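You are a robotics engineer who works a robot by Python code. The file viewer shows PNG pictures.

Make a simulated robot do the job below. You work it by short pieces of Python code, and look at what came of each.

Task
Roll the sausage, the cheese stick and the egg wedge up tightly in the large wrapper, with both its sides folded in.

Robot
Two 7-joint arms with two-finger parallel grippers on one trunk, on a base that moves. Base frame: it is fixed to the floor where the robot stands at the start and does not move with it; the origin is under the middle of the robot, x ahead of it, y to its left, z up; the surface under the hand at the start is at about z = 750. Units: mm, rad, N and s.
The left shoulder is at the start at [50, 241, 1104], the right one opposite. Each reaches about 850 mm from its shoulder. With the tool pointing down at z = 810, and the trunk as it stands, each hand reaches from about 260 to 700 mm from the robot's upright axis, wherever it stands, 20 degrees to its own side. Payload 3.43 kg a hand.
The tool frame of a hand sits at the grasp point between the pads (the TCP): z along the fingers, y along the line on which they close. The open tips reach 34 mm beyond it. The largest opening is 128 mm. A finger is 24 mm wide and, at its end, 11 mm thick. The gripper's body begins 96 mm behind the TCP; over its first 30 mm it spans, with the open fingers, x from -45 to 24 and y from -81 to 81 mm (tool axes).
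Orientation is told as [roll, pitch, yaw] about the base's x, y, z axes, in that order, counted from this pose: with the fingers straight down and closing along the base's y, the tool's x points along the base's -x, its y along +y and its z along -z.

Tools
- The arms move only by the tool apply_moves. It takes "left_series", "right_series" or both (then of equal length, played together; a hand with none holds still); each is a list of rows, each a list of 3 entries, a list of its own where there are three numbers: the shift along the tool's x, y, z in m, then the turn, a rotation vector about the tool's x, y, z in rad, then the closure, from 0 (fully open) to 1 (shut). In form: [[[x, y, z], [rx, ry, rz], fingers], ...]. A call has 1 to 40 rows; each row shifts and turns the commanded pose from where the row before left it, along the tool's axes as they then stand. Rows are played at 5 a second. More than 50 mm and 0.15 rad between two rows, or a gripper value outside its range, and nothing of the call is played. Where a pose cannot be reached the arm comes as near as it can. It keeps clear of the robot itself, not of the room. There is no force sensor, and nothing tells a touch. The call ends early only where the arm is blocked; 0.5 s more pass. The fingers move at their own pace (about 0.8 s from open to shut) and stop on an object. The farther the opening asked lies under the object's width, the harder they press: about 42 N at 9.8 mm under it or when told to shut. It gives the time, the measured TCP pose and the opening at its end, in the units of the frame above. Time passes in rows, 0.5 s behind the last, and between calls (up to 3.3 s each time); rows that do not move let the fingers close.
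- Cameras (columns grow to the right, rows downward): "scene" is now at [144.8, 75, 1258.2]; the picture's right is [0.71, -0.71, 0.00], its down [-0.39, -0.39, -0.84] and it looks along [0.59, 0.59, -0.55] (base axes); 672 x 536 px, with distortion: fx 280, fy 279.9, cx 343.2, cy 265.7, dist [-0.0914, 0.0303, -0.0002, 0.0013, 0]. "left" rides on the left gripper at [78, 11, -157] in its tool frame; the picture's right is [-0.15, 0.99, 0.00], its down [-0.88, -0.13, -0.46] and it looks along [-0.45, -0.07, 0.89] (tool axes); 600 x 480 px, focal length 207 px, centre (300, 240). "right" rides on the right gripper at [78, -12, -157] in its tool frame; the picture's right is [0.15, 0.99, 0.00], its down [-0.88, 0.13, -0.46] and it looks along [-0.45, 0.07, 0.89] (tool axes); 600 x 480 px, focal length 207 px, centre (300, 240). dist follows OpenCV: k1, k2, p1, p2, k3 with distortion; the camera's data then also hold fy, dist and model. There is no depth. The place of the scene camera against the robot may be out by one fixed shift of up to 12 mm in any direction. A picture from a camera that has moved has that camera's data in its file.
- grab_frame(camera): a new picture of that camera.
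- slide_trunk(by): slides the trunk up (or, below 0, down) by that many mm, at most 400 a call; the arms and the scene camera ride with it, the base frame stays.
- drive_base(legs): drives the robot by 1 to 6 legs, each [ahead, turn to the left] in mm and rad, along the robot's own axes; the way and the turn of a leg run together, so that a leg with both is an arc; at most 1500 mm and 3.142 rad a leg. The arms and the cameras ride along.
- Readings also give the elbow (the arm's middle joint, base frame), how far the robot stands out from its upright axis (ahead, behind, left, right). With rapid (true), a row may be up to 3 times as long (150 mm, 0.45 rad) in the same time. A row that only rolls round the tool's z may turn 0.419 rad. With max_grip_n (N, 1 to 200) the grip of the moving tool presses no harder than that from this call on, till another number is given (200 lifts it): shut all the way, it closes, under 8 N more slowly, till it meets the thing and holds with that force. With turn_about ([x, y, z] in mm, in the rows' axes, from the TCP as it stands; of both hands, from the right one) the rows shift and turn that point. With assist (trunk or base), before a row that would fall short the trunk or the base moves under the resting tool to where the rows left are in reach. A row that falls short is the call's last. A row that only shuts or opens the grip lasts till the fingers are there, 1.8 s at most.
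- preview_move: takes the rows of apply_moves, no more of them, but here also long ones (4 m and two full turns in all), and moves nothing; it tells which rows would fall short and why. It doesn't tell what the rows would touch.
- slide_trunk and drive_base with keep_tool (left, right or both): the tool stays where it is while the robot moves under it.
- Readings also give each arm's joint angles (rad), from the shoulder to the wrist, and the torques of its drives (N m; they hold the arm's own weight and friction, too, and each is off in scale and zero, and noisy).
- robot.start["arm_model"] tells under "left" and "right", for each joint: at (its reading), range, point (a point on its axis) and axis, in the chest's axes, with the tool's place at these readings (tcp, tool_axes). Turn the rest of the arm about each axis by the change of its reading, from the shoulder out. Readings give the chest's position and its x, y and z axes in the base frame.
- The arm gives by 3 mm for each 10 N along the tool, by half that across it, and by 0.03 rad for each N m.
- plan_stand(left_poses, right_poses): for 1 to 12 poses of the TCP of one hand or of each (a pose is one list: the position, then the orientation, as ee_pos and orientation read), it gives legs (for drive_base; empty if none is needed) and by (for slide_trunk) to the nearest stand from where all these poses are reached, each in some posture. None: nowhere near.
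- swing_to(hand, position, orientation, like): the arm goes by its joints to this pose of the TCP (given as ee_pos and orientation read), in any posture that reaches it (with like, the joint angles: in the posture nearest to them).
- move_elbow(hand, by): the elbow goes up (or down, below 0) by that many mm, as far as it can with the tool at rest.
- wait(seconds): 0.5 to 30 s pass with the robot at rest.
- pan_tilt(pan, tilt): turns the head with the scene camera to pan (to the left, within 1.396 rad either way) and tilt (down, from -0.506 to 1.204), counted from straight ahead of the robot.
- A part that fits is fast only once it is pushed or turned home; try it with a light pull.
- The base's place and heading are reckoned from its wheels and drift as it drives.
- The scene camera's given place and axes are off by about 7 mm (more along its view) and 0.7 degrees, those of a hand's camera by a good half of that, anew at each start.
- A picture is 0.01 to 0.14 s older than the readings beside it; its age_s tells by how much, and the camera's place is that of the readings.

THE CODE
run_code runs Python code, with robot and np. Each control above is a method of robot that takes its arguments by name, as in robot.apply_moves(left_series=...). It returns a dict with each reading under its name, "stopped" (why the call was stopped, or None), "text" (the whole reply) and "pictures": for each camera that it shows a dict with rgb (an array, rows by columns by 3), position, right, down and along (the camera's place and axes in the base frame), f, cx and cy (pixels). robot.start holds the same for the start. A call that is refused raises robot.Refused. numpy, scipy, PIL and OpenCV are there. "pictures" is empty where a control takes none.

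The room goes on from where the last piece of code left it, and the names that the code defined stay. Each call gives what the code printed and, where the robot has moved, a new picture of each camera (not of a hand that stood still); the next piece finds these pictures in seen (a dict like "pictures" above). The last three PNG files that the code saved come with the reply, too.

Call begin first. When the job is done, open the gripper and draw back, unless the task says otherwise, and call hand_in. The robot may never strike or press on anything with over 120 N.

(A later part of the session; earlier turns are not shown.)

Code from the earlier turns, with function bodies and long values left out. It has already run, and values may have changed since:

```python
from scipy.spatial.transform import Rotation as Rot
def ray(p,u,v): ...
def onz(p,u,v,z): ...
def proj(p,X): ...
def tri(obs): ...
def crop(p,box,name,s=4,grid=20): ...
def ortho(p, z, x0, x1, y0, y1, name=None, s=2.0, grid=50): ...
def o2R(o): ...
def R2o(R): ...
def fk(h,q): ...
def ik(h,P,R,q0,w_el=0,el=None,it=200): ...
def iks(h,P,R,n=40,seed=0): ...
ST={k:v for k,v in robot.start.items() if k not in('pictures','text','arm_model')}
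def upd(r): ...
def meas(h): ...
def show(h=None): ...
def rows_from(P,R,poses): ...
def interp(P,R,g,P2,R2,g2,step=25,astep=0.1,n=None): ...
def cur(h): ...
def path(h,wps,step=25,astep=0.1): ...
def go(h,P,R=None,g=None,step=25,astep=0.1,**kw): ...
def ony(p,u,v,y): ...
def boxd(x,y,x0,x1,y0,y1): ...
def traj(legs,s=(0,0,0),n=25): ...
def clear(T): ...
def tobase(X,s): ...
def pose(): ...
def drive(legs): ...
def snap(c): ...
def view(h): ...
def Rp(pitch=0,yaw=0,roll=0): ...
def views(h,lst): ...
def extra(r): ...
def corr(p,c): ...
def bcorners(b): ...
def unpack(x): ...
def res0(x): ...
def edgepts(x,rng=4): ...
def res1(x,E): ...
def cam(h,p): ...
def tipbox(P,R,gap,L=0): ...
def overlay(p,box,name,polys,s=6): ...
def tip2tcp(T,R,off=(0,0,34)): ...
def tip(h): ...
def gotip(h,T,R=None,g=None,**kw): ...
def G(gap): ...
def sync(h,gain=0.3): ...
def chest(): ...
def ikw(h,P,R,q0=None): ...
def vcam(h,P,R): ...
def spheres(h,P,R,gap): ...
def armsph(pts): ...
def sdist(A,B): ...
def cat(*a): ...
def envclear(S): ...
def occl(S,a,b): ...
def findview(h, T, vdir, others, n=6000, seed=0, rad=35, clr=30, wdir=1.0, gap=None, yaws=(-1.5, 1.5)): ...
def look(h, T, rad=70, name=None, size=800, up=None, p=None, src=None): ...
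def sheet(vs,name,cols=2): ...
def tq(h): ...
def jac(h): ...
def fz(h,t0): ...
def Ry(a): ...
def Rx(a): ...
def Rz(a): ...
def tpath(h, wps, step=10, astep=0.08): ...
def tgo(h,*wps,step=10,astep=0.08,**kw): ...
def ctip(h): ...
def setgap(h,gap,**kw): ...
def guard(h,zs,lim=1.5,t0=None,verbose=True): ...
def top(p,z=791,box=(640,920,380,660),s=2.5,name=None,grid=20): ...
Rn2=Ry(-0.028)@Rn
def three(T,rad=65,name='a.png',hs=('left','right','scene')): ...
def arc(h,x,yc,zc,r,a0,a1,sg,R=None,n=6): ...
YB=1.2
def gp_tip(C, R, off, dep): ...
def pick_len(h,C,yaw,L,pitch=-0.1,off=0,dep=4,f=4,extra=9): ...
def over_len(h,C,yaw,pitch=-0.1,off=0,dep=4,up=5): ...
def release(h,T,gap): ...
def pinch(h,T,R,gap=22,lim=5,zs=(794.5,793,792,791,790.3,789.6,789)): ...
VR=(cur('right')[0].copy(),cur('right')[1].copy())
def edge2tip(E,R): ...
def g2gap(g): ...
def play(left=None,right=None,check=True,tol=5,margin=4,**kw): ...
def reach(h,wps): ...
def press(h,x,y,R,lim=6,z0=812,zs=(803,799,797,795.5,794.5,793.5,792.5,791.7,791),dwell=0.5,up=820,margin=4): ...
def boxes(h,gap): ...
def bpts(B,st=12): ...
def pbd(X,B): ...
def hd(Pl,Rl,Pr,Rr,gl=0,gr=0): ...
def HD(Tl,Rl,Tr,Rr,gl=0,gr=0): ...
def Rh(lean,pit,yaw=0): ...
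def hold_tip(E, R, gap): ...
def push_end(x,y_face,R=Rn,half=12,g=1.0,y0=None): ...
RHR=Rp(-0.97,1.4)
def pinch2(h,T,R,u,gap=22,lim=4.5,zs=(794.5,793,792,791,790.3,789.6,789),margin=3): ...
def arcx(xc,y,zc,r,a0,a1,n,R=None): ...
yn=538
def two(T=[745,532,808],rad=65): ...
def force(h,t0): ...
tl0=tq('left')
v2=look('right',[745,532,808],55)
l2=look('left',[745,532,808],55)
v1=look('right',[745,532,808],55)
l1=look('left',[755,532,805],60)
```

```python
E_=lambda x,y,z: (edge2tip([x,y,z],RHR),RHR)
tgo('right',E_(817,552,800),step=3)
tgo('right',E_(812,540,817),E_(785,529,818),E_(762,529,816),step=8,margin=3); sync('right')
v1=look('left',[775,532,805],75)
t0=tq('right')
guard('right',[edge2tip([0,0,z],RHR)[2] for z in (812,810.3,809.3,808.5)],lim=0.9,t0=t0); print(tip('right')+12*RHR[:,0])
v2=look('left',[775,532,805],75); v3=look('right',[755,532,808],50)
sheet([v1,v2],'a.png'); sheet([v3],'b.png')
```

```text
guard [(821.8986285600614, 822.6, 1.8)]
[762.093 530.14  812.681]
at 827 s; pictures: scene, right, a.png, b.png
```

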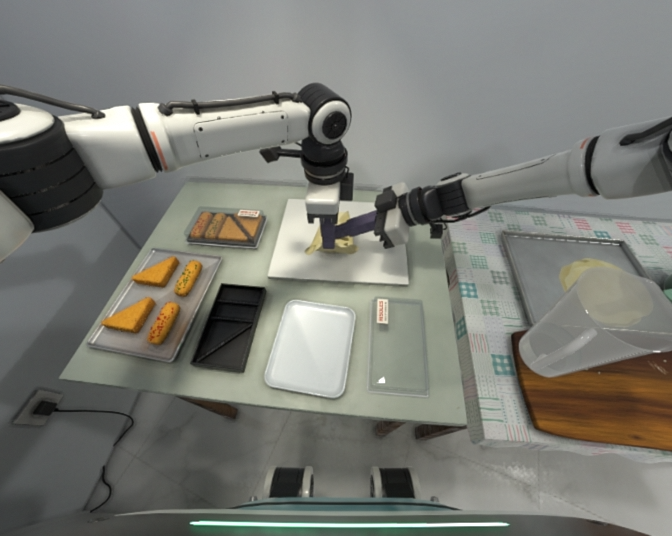

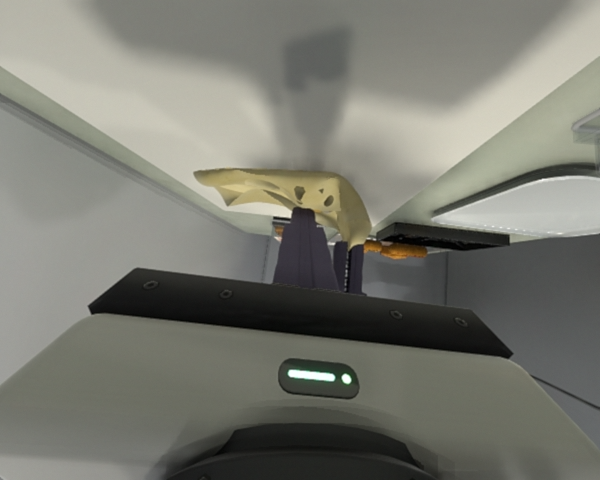

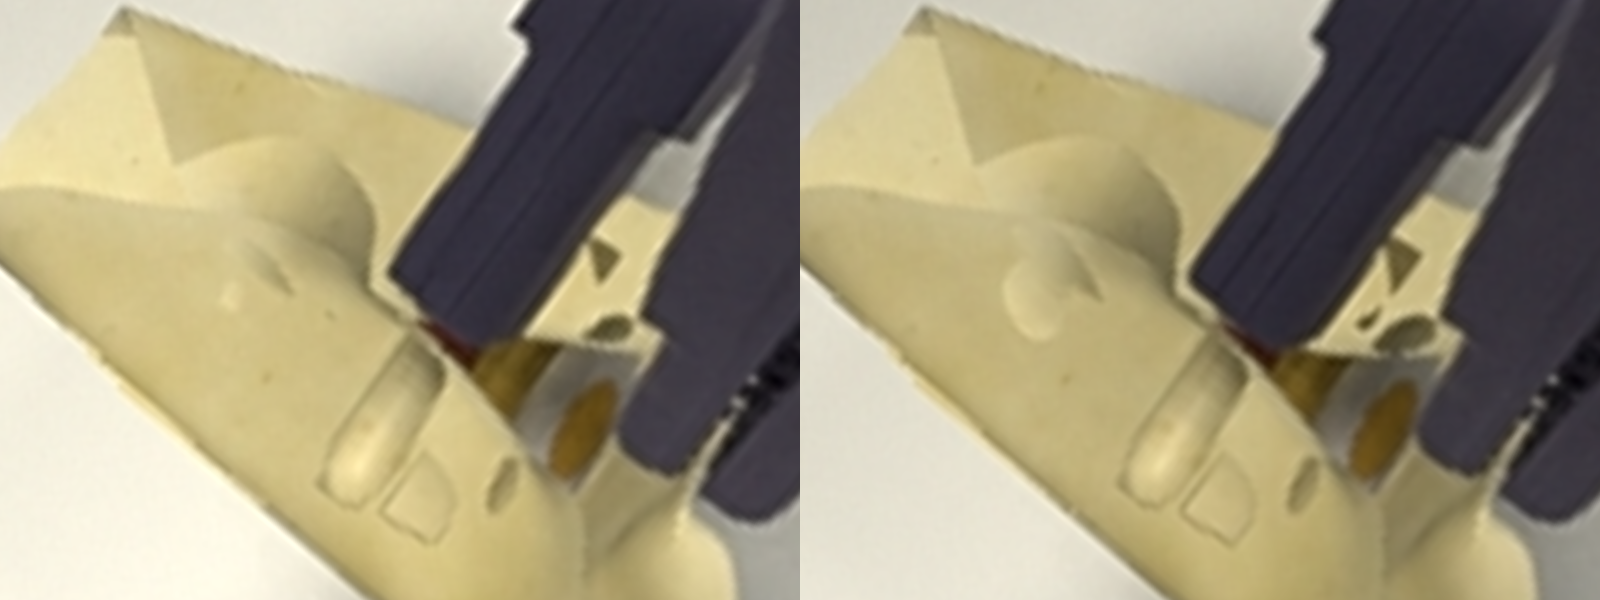

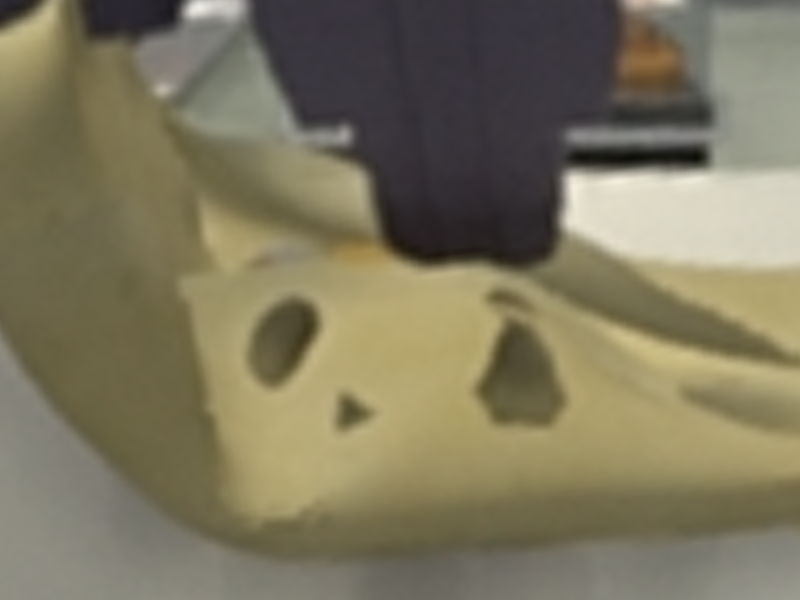

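```python
tgo('right',E_(760,531,808.3),step=1.5); print(tip('right')+12*RHR[:,0])
tr0=tq('right'); tl0=tq('left')
def rep(): print(np.round(tip('left'),1),force('left',tl0),force('right',tr0),round(hd(*meas('left'),*meas('right')),1))
def two(rad=45): return [look('right',[748,532,810],rad),look('left',[750,535,808],rad+8)]
sheet(two(),'a.png')
tgo('left',([718,yn,847],),step=2,margin=3); rep(); sheet(two(),'b.png')
tgo('left',([721,yn,851.5],),step=2,margin=3); rep(); sheet(two(),'c.png')
```

```text
[760.293 530.64  808.781]
[717.4 537.2 845.9] [-0.5  0.6  1.3] [-0.8 -2.  -0. ] 11.0
[721.5 537.7 849.4] [ 0.2 -0.2  0.7] [-0.5 -1.5 -0.1] 7.6
at 830 s; pictures: scene, right, left, a.png, b.png, c.png
```

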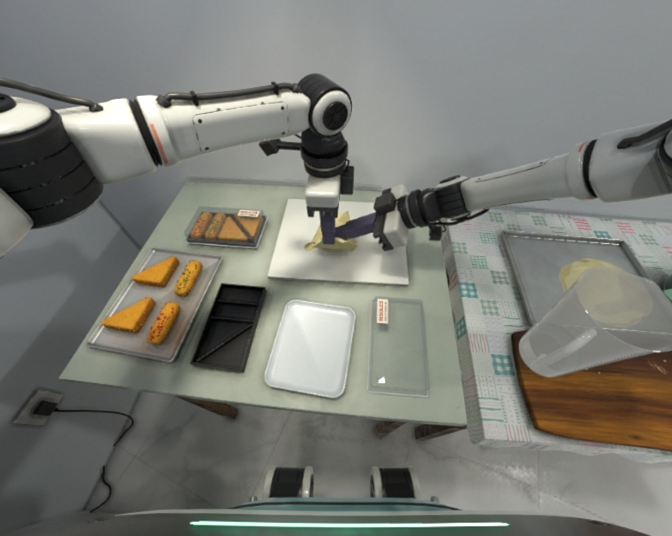

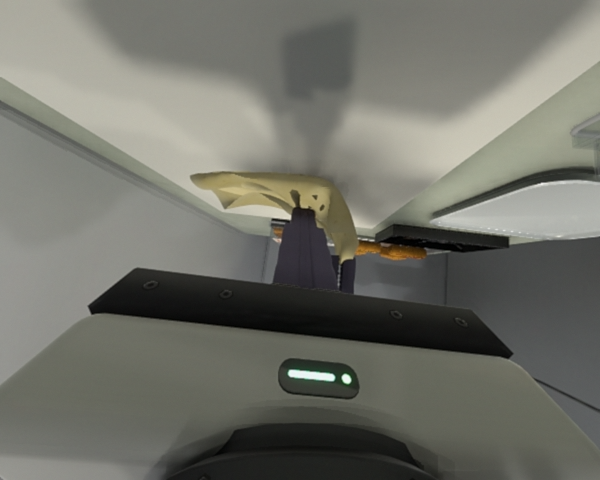

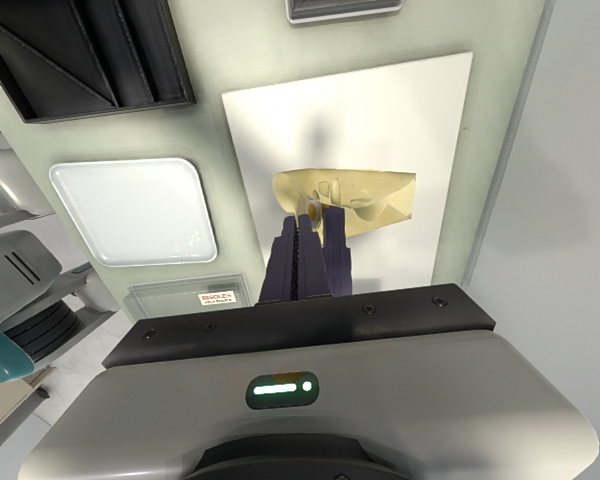

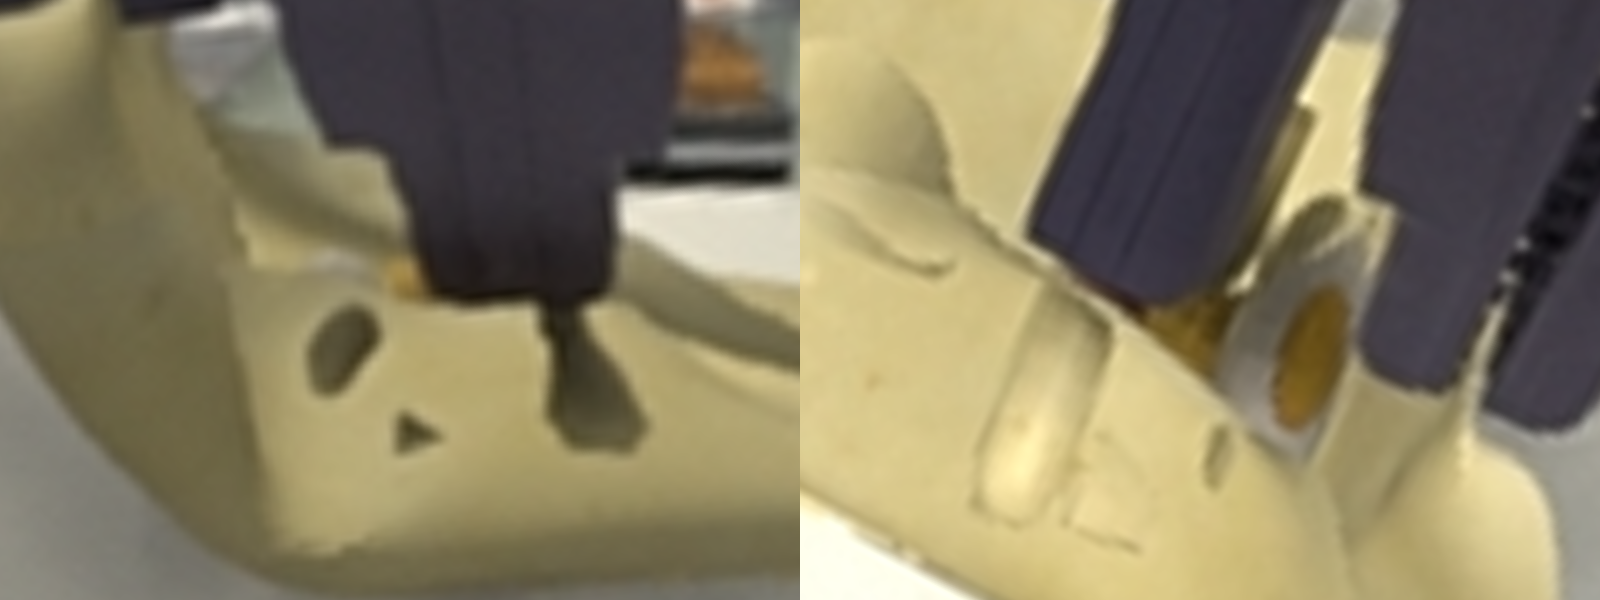

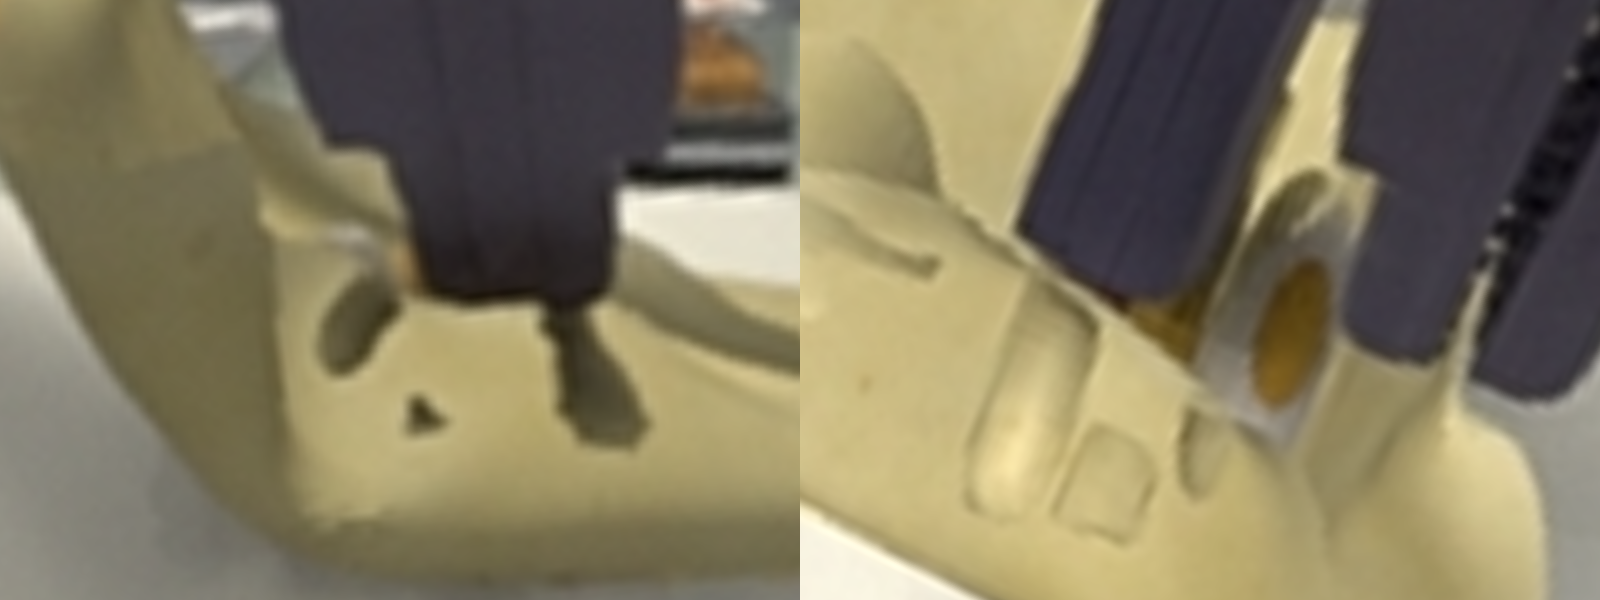

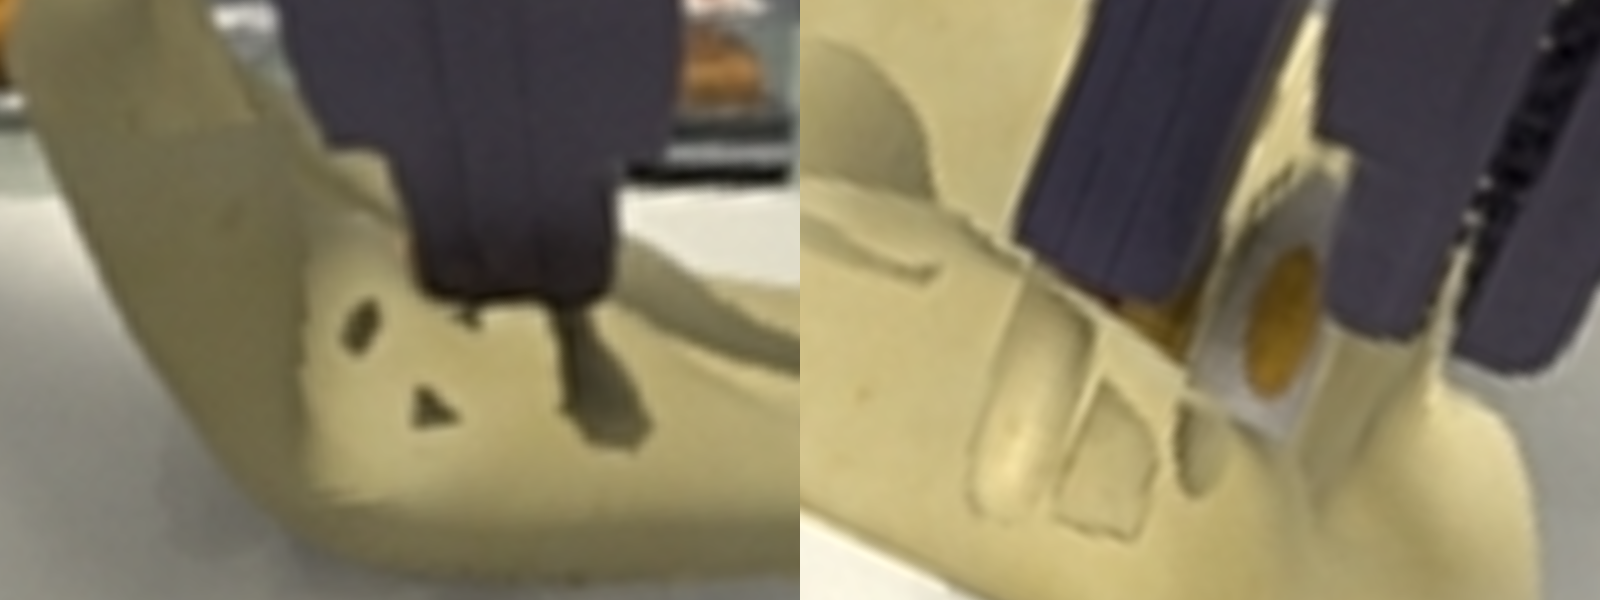

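```python
tgo('left',([724,yn,855],),step=1.5,margin=3); rep(); sheet(two(),'a.png')
tgo('left',([732,yn,857.5],),step=2,margin=3); rep(); sheet(two(),'b.png')
```

```text
[723.6 537.3 854.8] [0.1 0.1 1.5] [-0.9 -1.8  0.3] 8.7
[730.8 537.7 856.1] [0.2 0.  2. ] [-1.3 -1.5 -0.3] 8.6
at 833 s; pictures: scene, left, a.png, b.png
```

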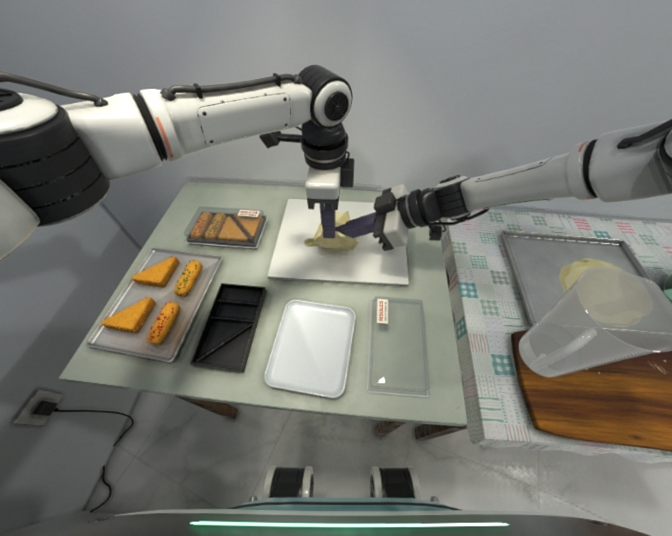

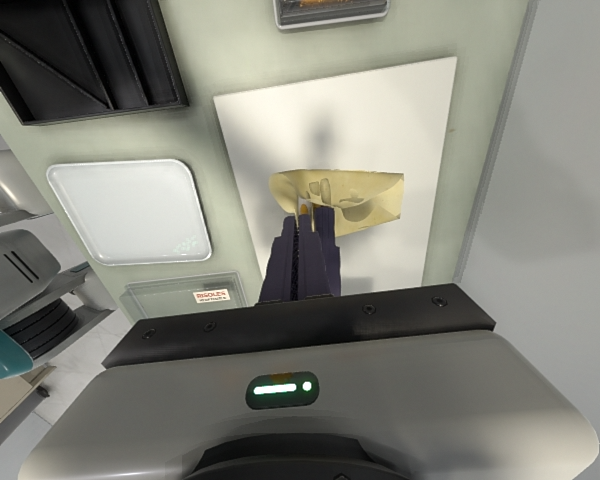

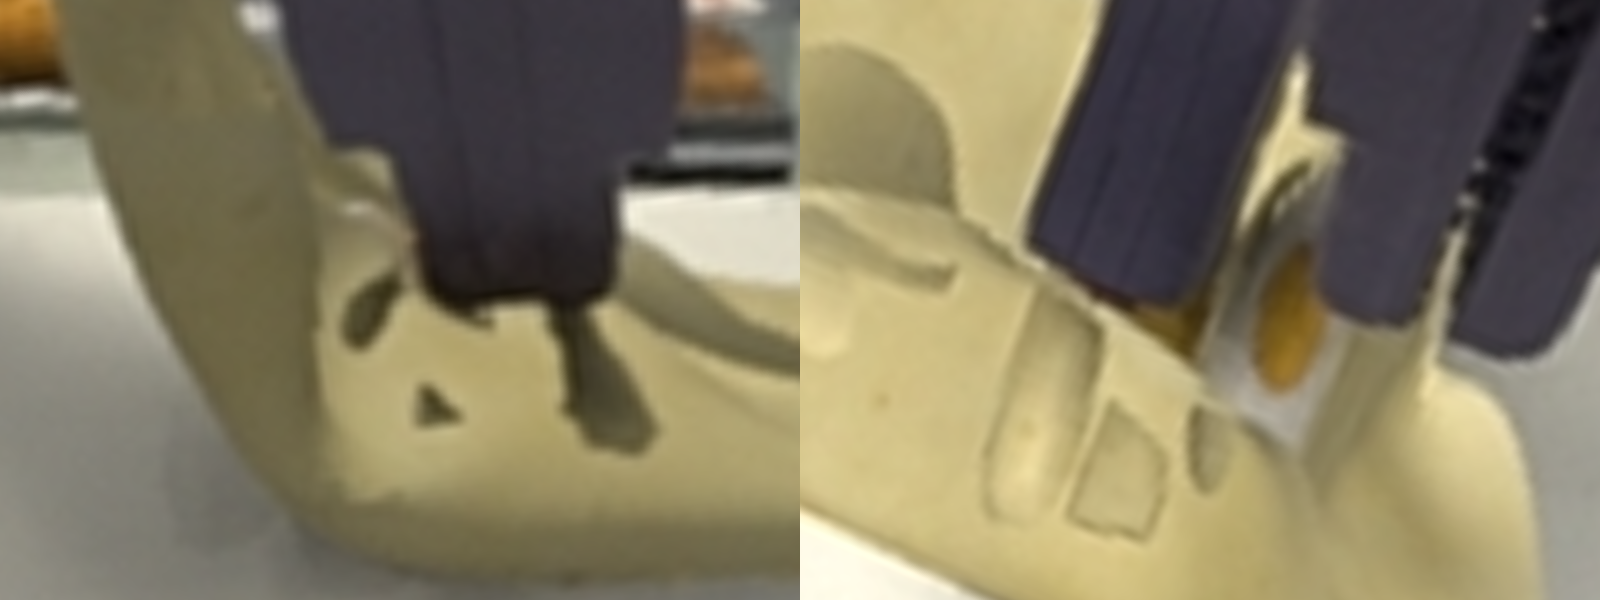

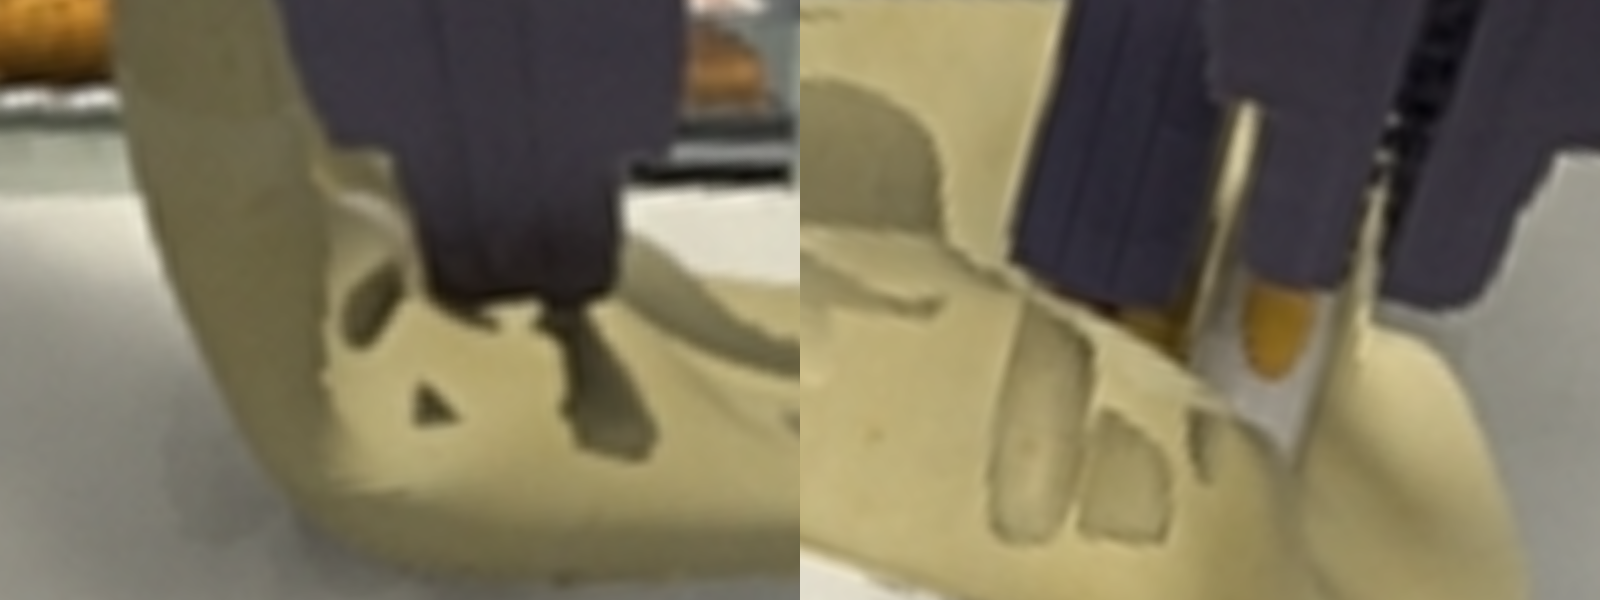

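```python
def both(wl,wr,n):
    a=tpath('left',wl,100,1); b=tpath('right',wr,100,1)
    def sub(h,e):
        P,R=cur(h); return [(P+(e[0]-P)*k/n,Rot.from_rotvec(Rot.from_matrix(e[1]@R.T).as_rotvec()*k/n).as_matrix()@R,e[2]) for k in range(1,n+1)]
    return play(left=sub('left',a[-1]),right=sub('right',b[-1]),margin=3)
both([([741,yn,856],)],[E_(765,531,809.3)],4); rep(); sheet(two(),'a.png')
both([([751,yn,853.5],)],[E_(772,531,810.3)],4); rep(); sheet(two(),'b.png')
```

```text
[740.1 536.6 855.5] [0.3 0.  0.4] [-0.2 -1.   0.7] 6.7
[750.8 538.1 854.8] [ 0.6  0.  -0. ] [ 0.4 -0.9  1.6] 6.8
at 836 s; pictures: scene, right, left, a.png, b.png
```

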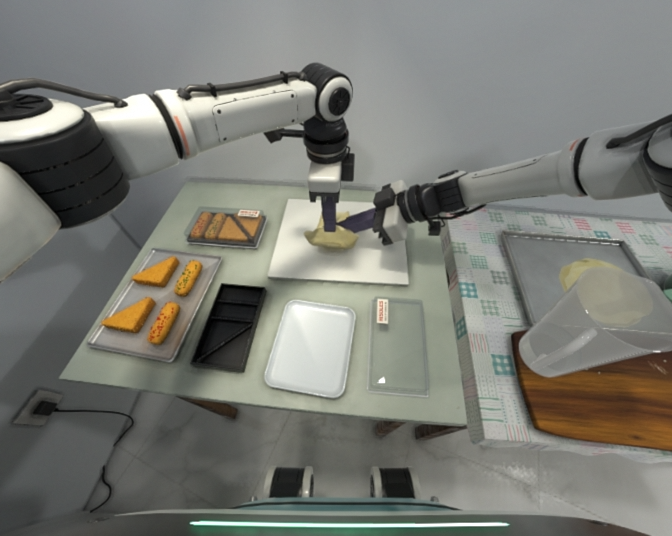

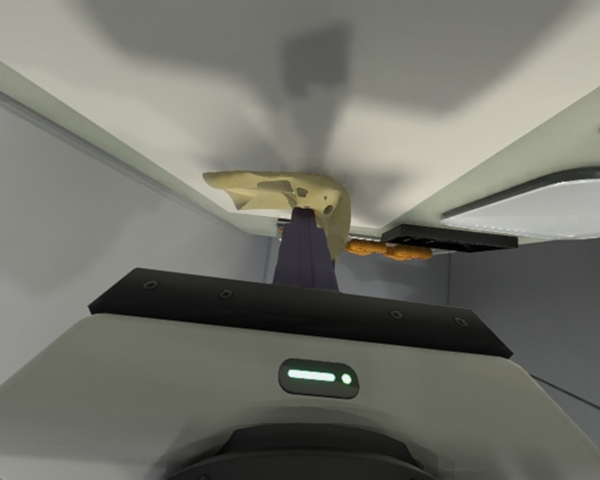

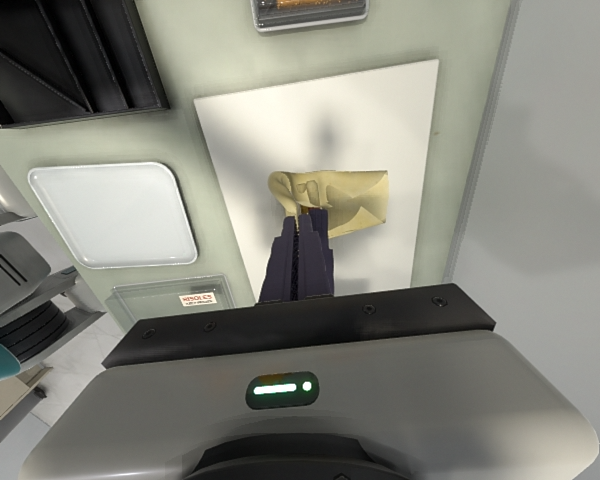

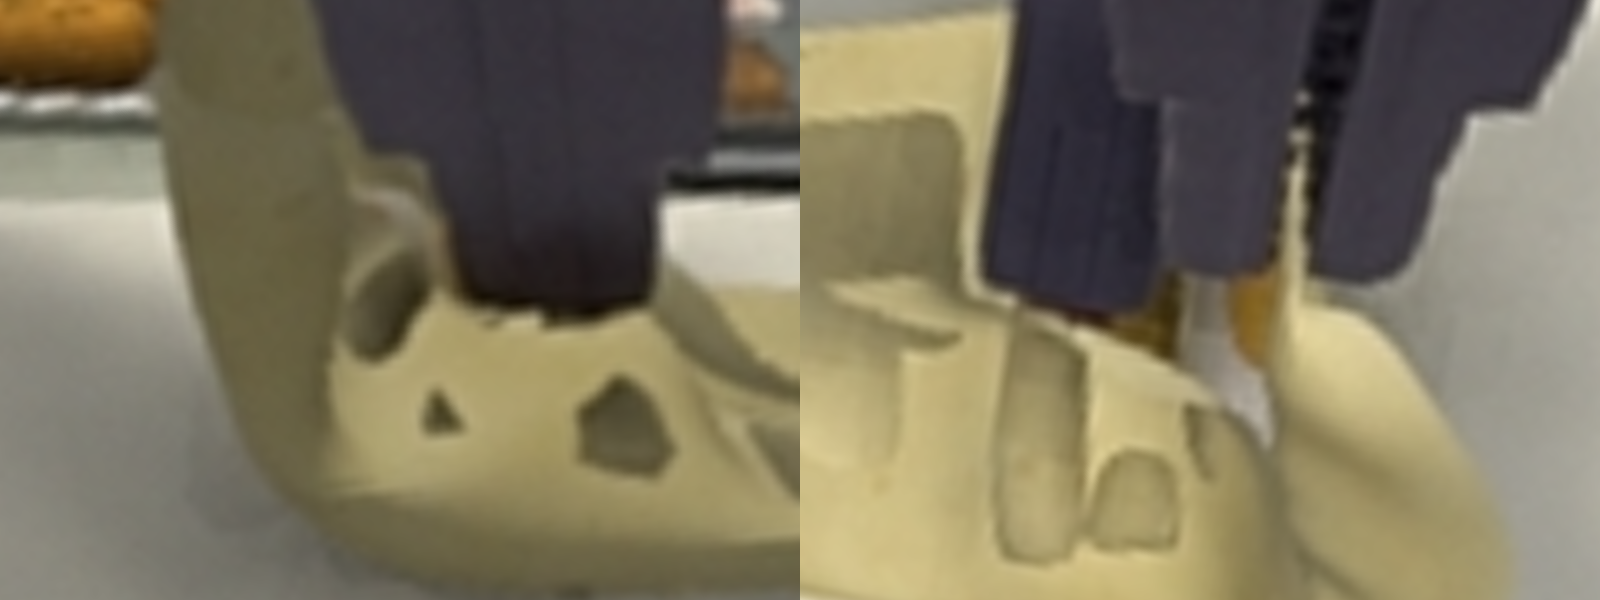

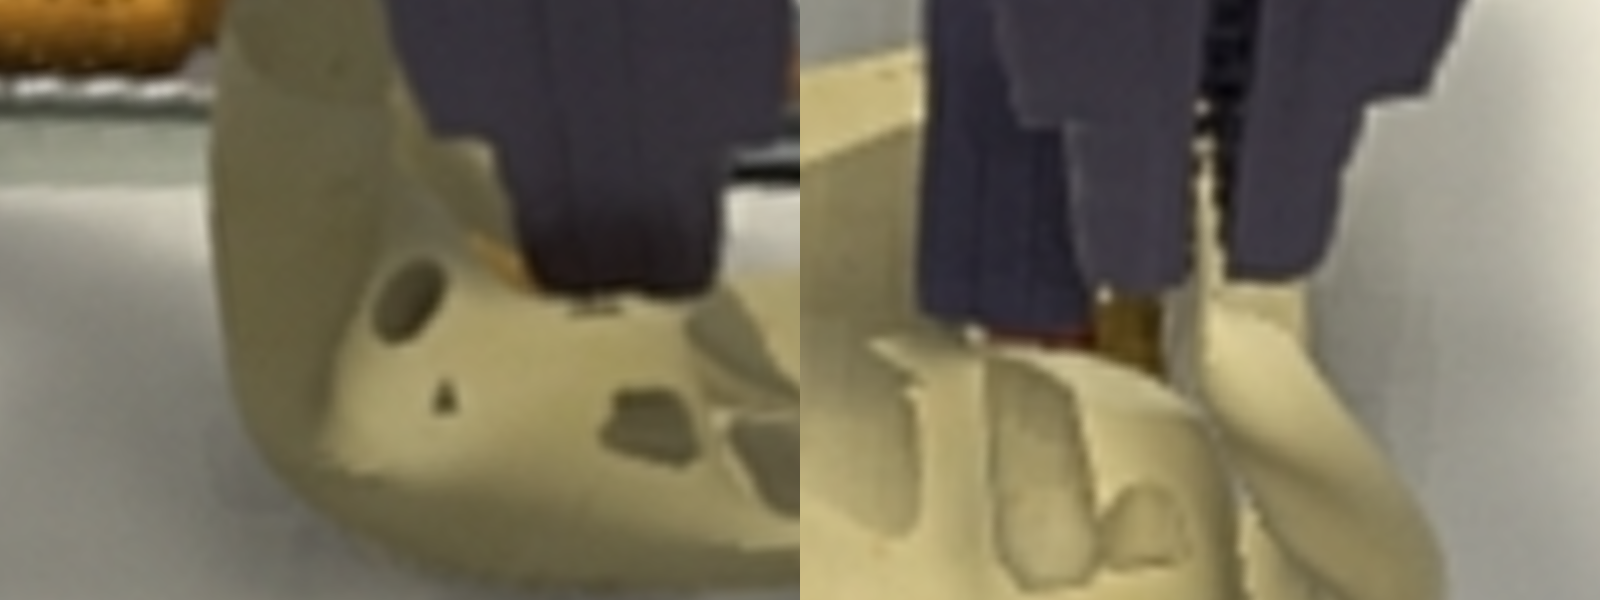

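```python
tgo('right',E_(773,531,808.8),step=1.5)
tgo('left',([758,yn,854.5],),step=2,margin=3); rep(); sheet(two(),'a.png')
tgo('left',([766,yn,853],),step=2,margin=3); rep(); sheet(two(),'b.png')
```

```text
[758.1 537.  855.1] [0.3 0.3 1.1] [ 0.1 -0.7  0.5] 6.9
[765.4 539.5 853.6] [0.3 0.2 0.8] [-0.5 -1.   0.5] 7.1
at 839 s; pictures: scene, left, a.png, b.png
```

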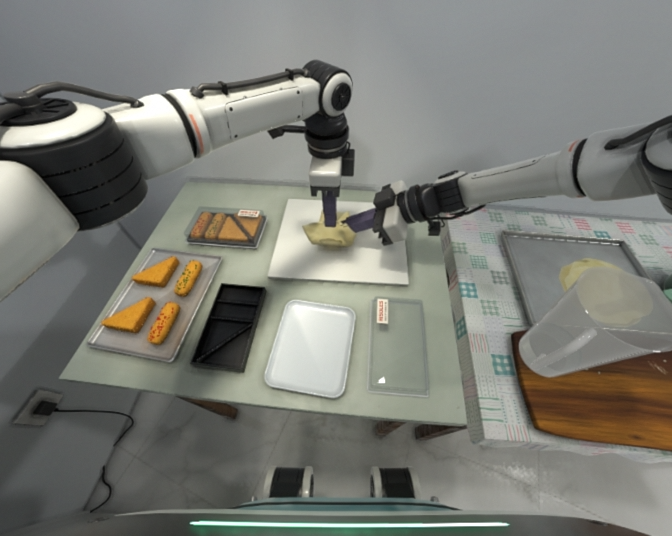

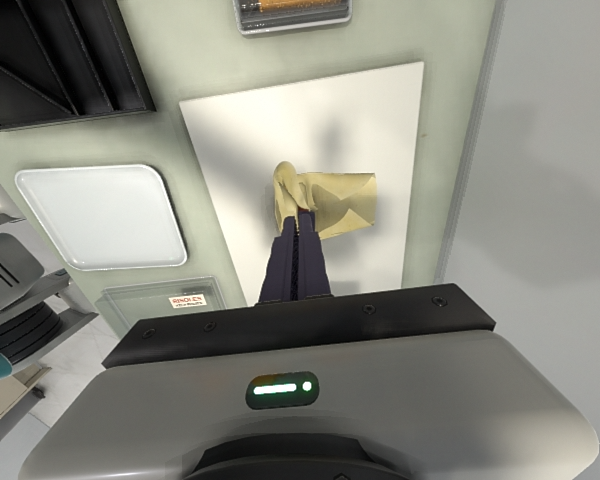

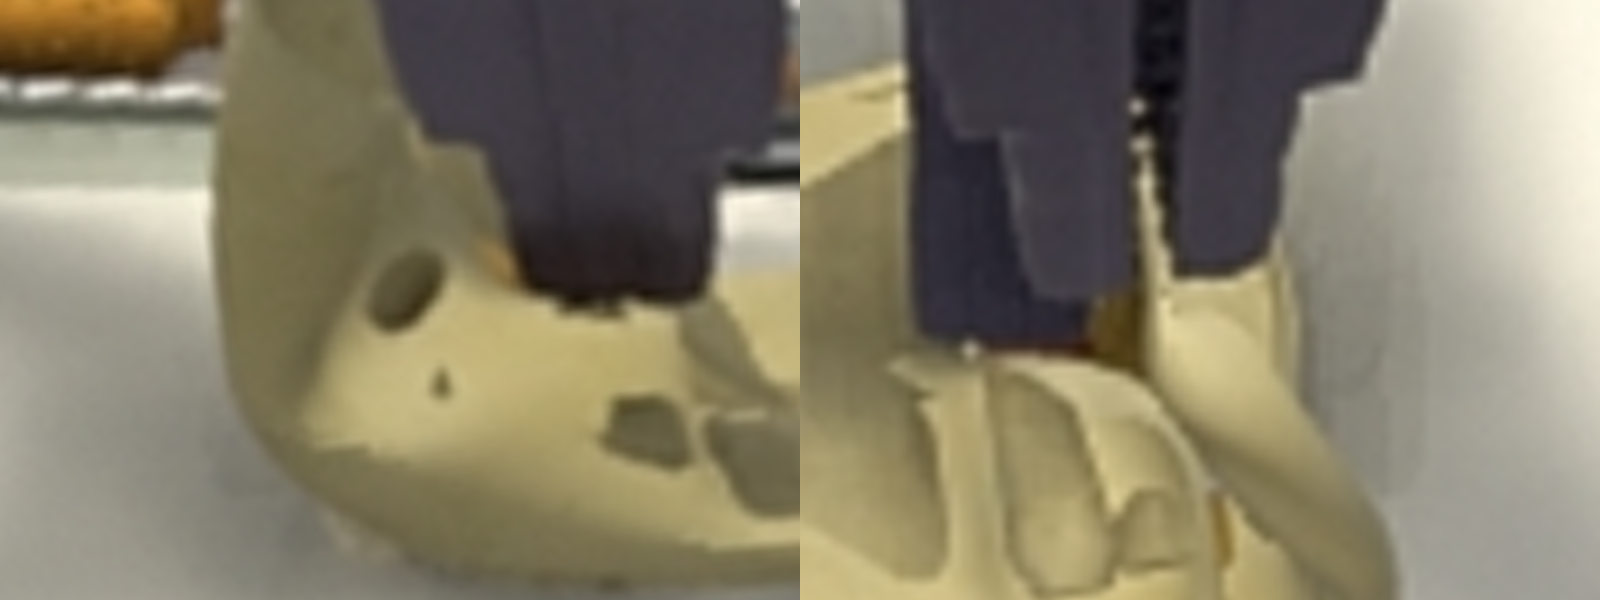

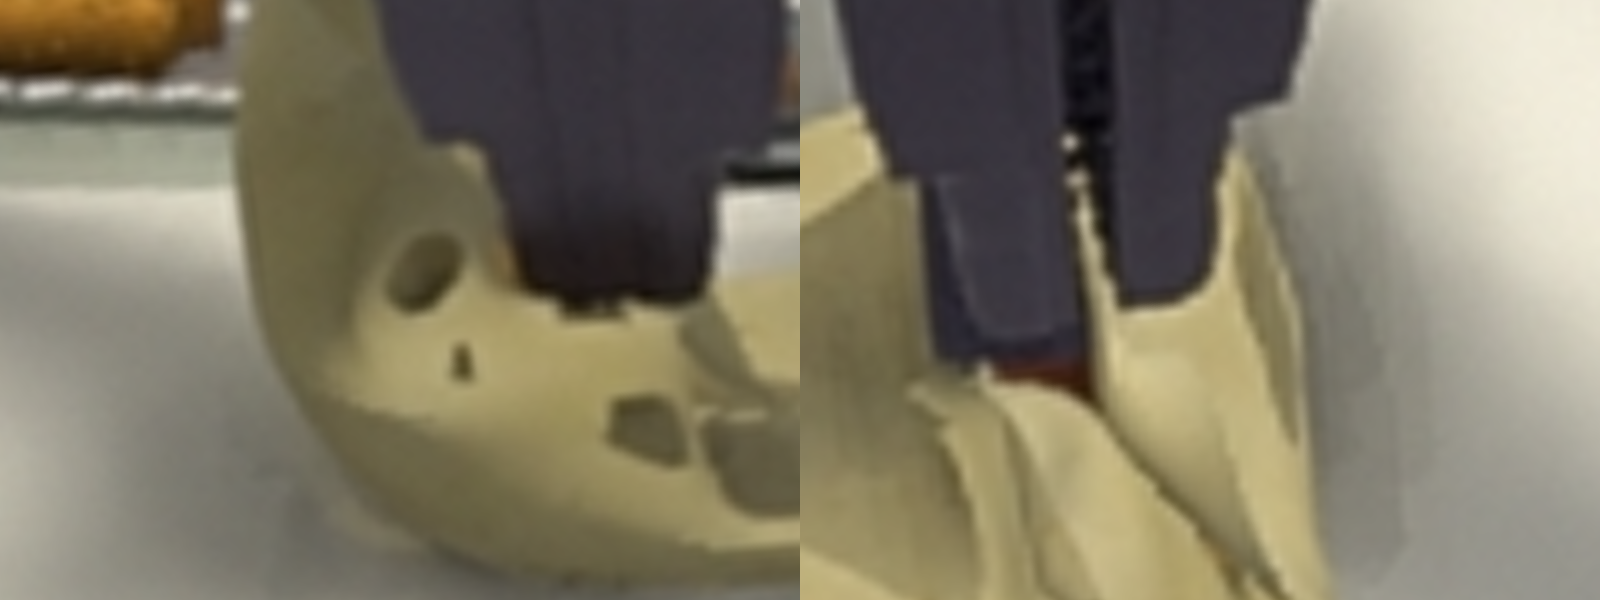

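```python
tgo('left',([755,yn,854],),([738,yn,852],),([722,yn,844],),step=4,margin=3)
tgo('right',E_(778,531,812),step=3)
tgo('left',([706,yn,830],),([696,yn,812],),([692,yn,802],),step=5,margin=0)
tgo('left',([688,yn,802],None,G(10)),step=3,max_grip_n=200,margin=0)
tgo('left',([683,yn,803],None,G(22)),step=3,margin=0)
tgo('left',([683,yn+4,820],),([700,yn+4,835],),step=8,margin=0); sync('left')
l1=look('left',[745,535,803],70); v1=look('right',[745,532,808],70)
sheet([l1,v1],'a.png')
top(l1['src'],z=803,box=(660,880,440,660),s=3.5,name='b.png',grid=10)
```

```text
at 849 s; pictures: scene, right, left, a.png, b.png
```

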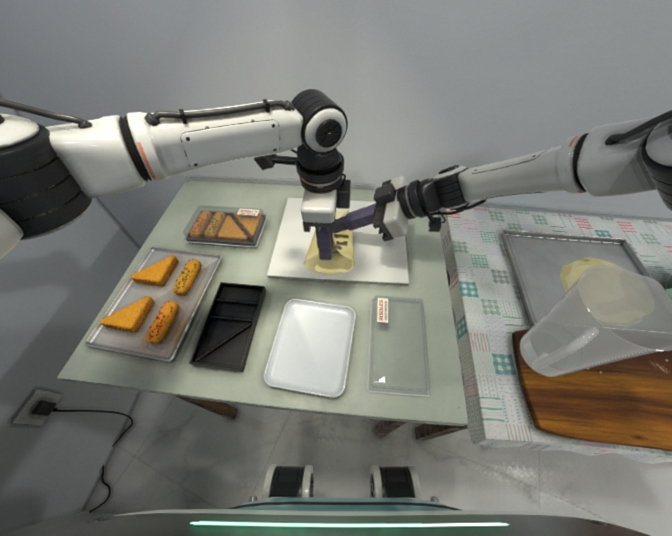

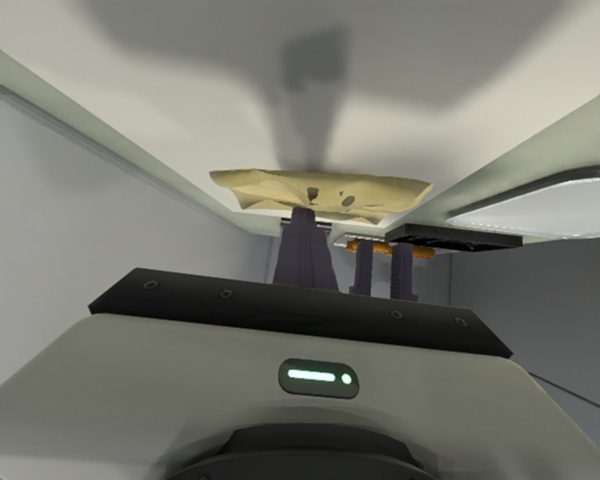

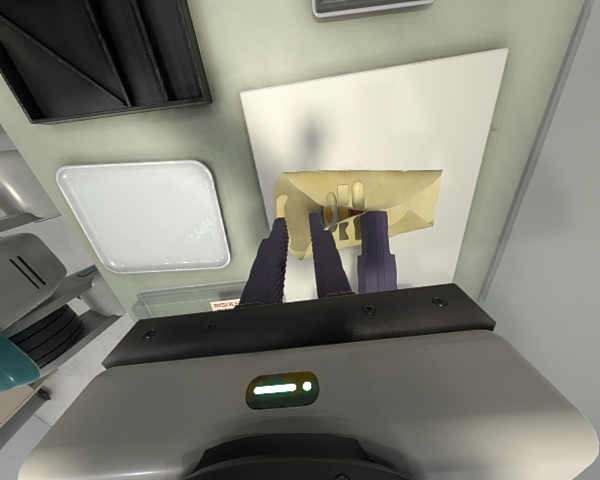

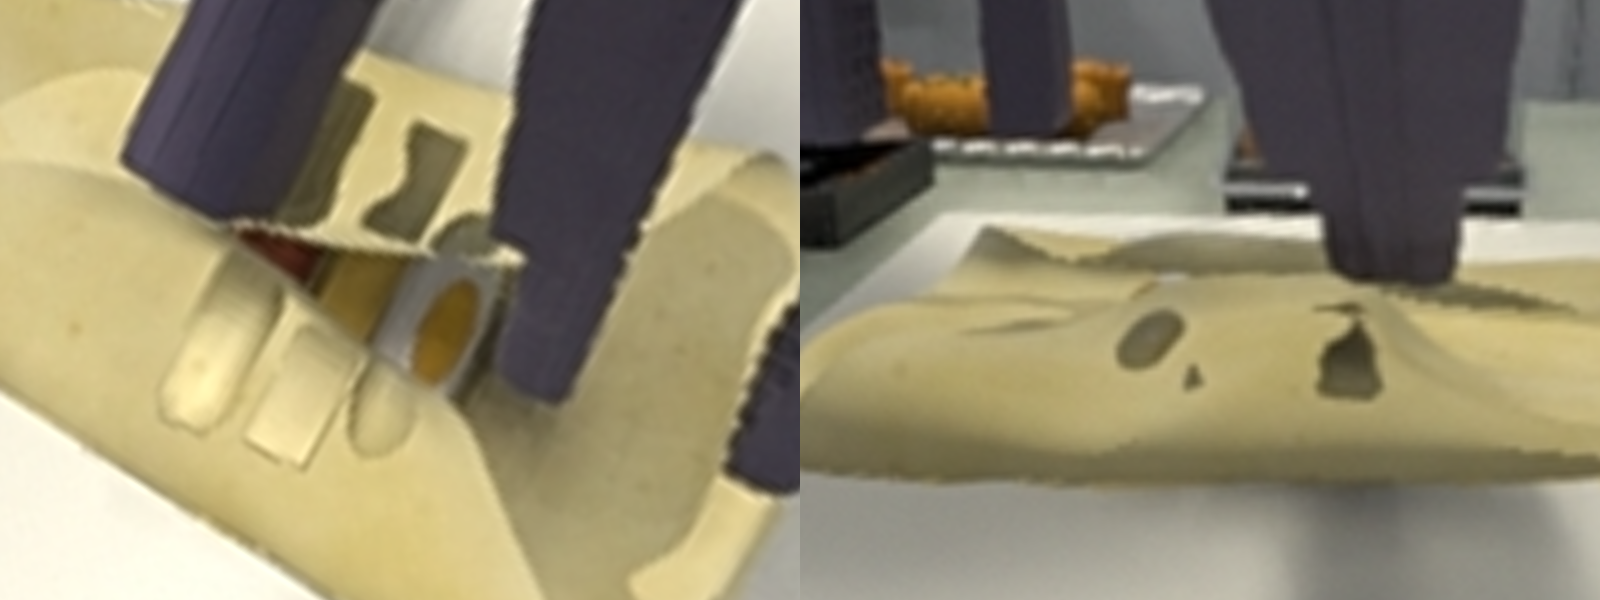

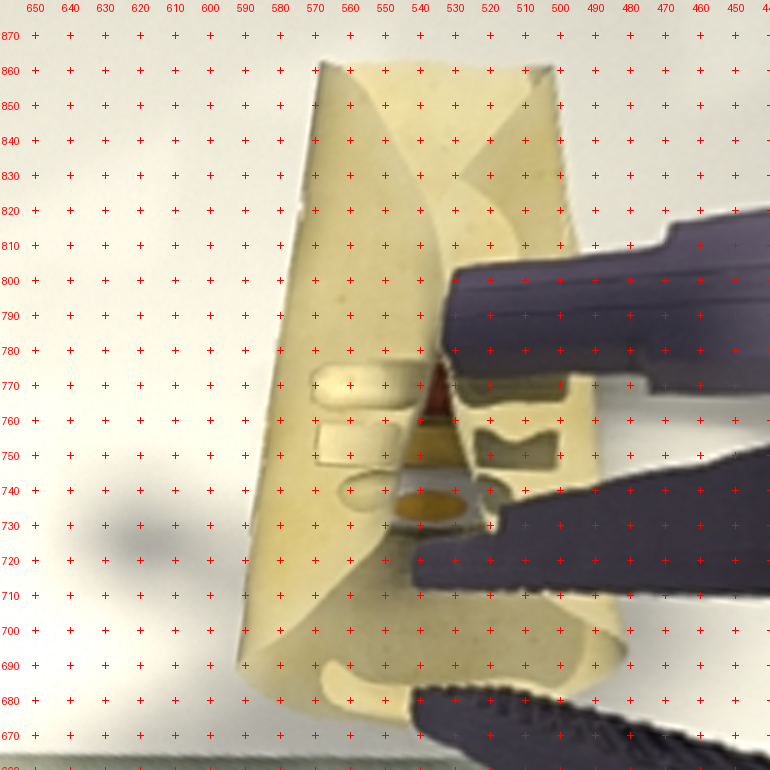

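```python
tgo('right',E_(790,520,830),E_(810,470,860),step=15,margin=3)
go('right',VR[0],VR[1],1.0)
Rg=Rp(-0.06,0); yg=536.5+YB
tgo('left',([735,545,850],Rp(-0.03,-0.7),G(60)),([765,yg,835],Rg,G(108)),step=20,astep=0.12,max_grip_n=200); sync('left')
tgo('left',([765,yg,812],Rg),step=10); sync('left')
l0=look('left',[765,536,800],75)
tgo('left',([765,yg,795.6],Rg),step=5); print(tip('left'))
setgap('left',92,max_grip_n=3); setgap('left',82); upd(robot.wait(seconds=0.5))
l1=look('left',[765,536,800],75)
sheet([l0,l1],'a.png'); print(ST['left_finger_gap'])
top(l1['src'],z=799,box=(660,880,440,660),s=3.5,name='b.png',grid=10)
```

```text
[765.803 538.03  795.653]
79.8
at 863 s; pictures: scene, right, left, a.png, b.png
```

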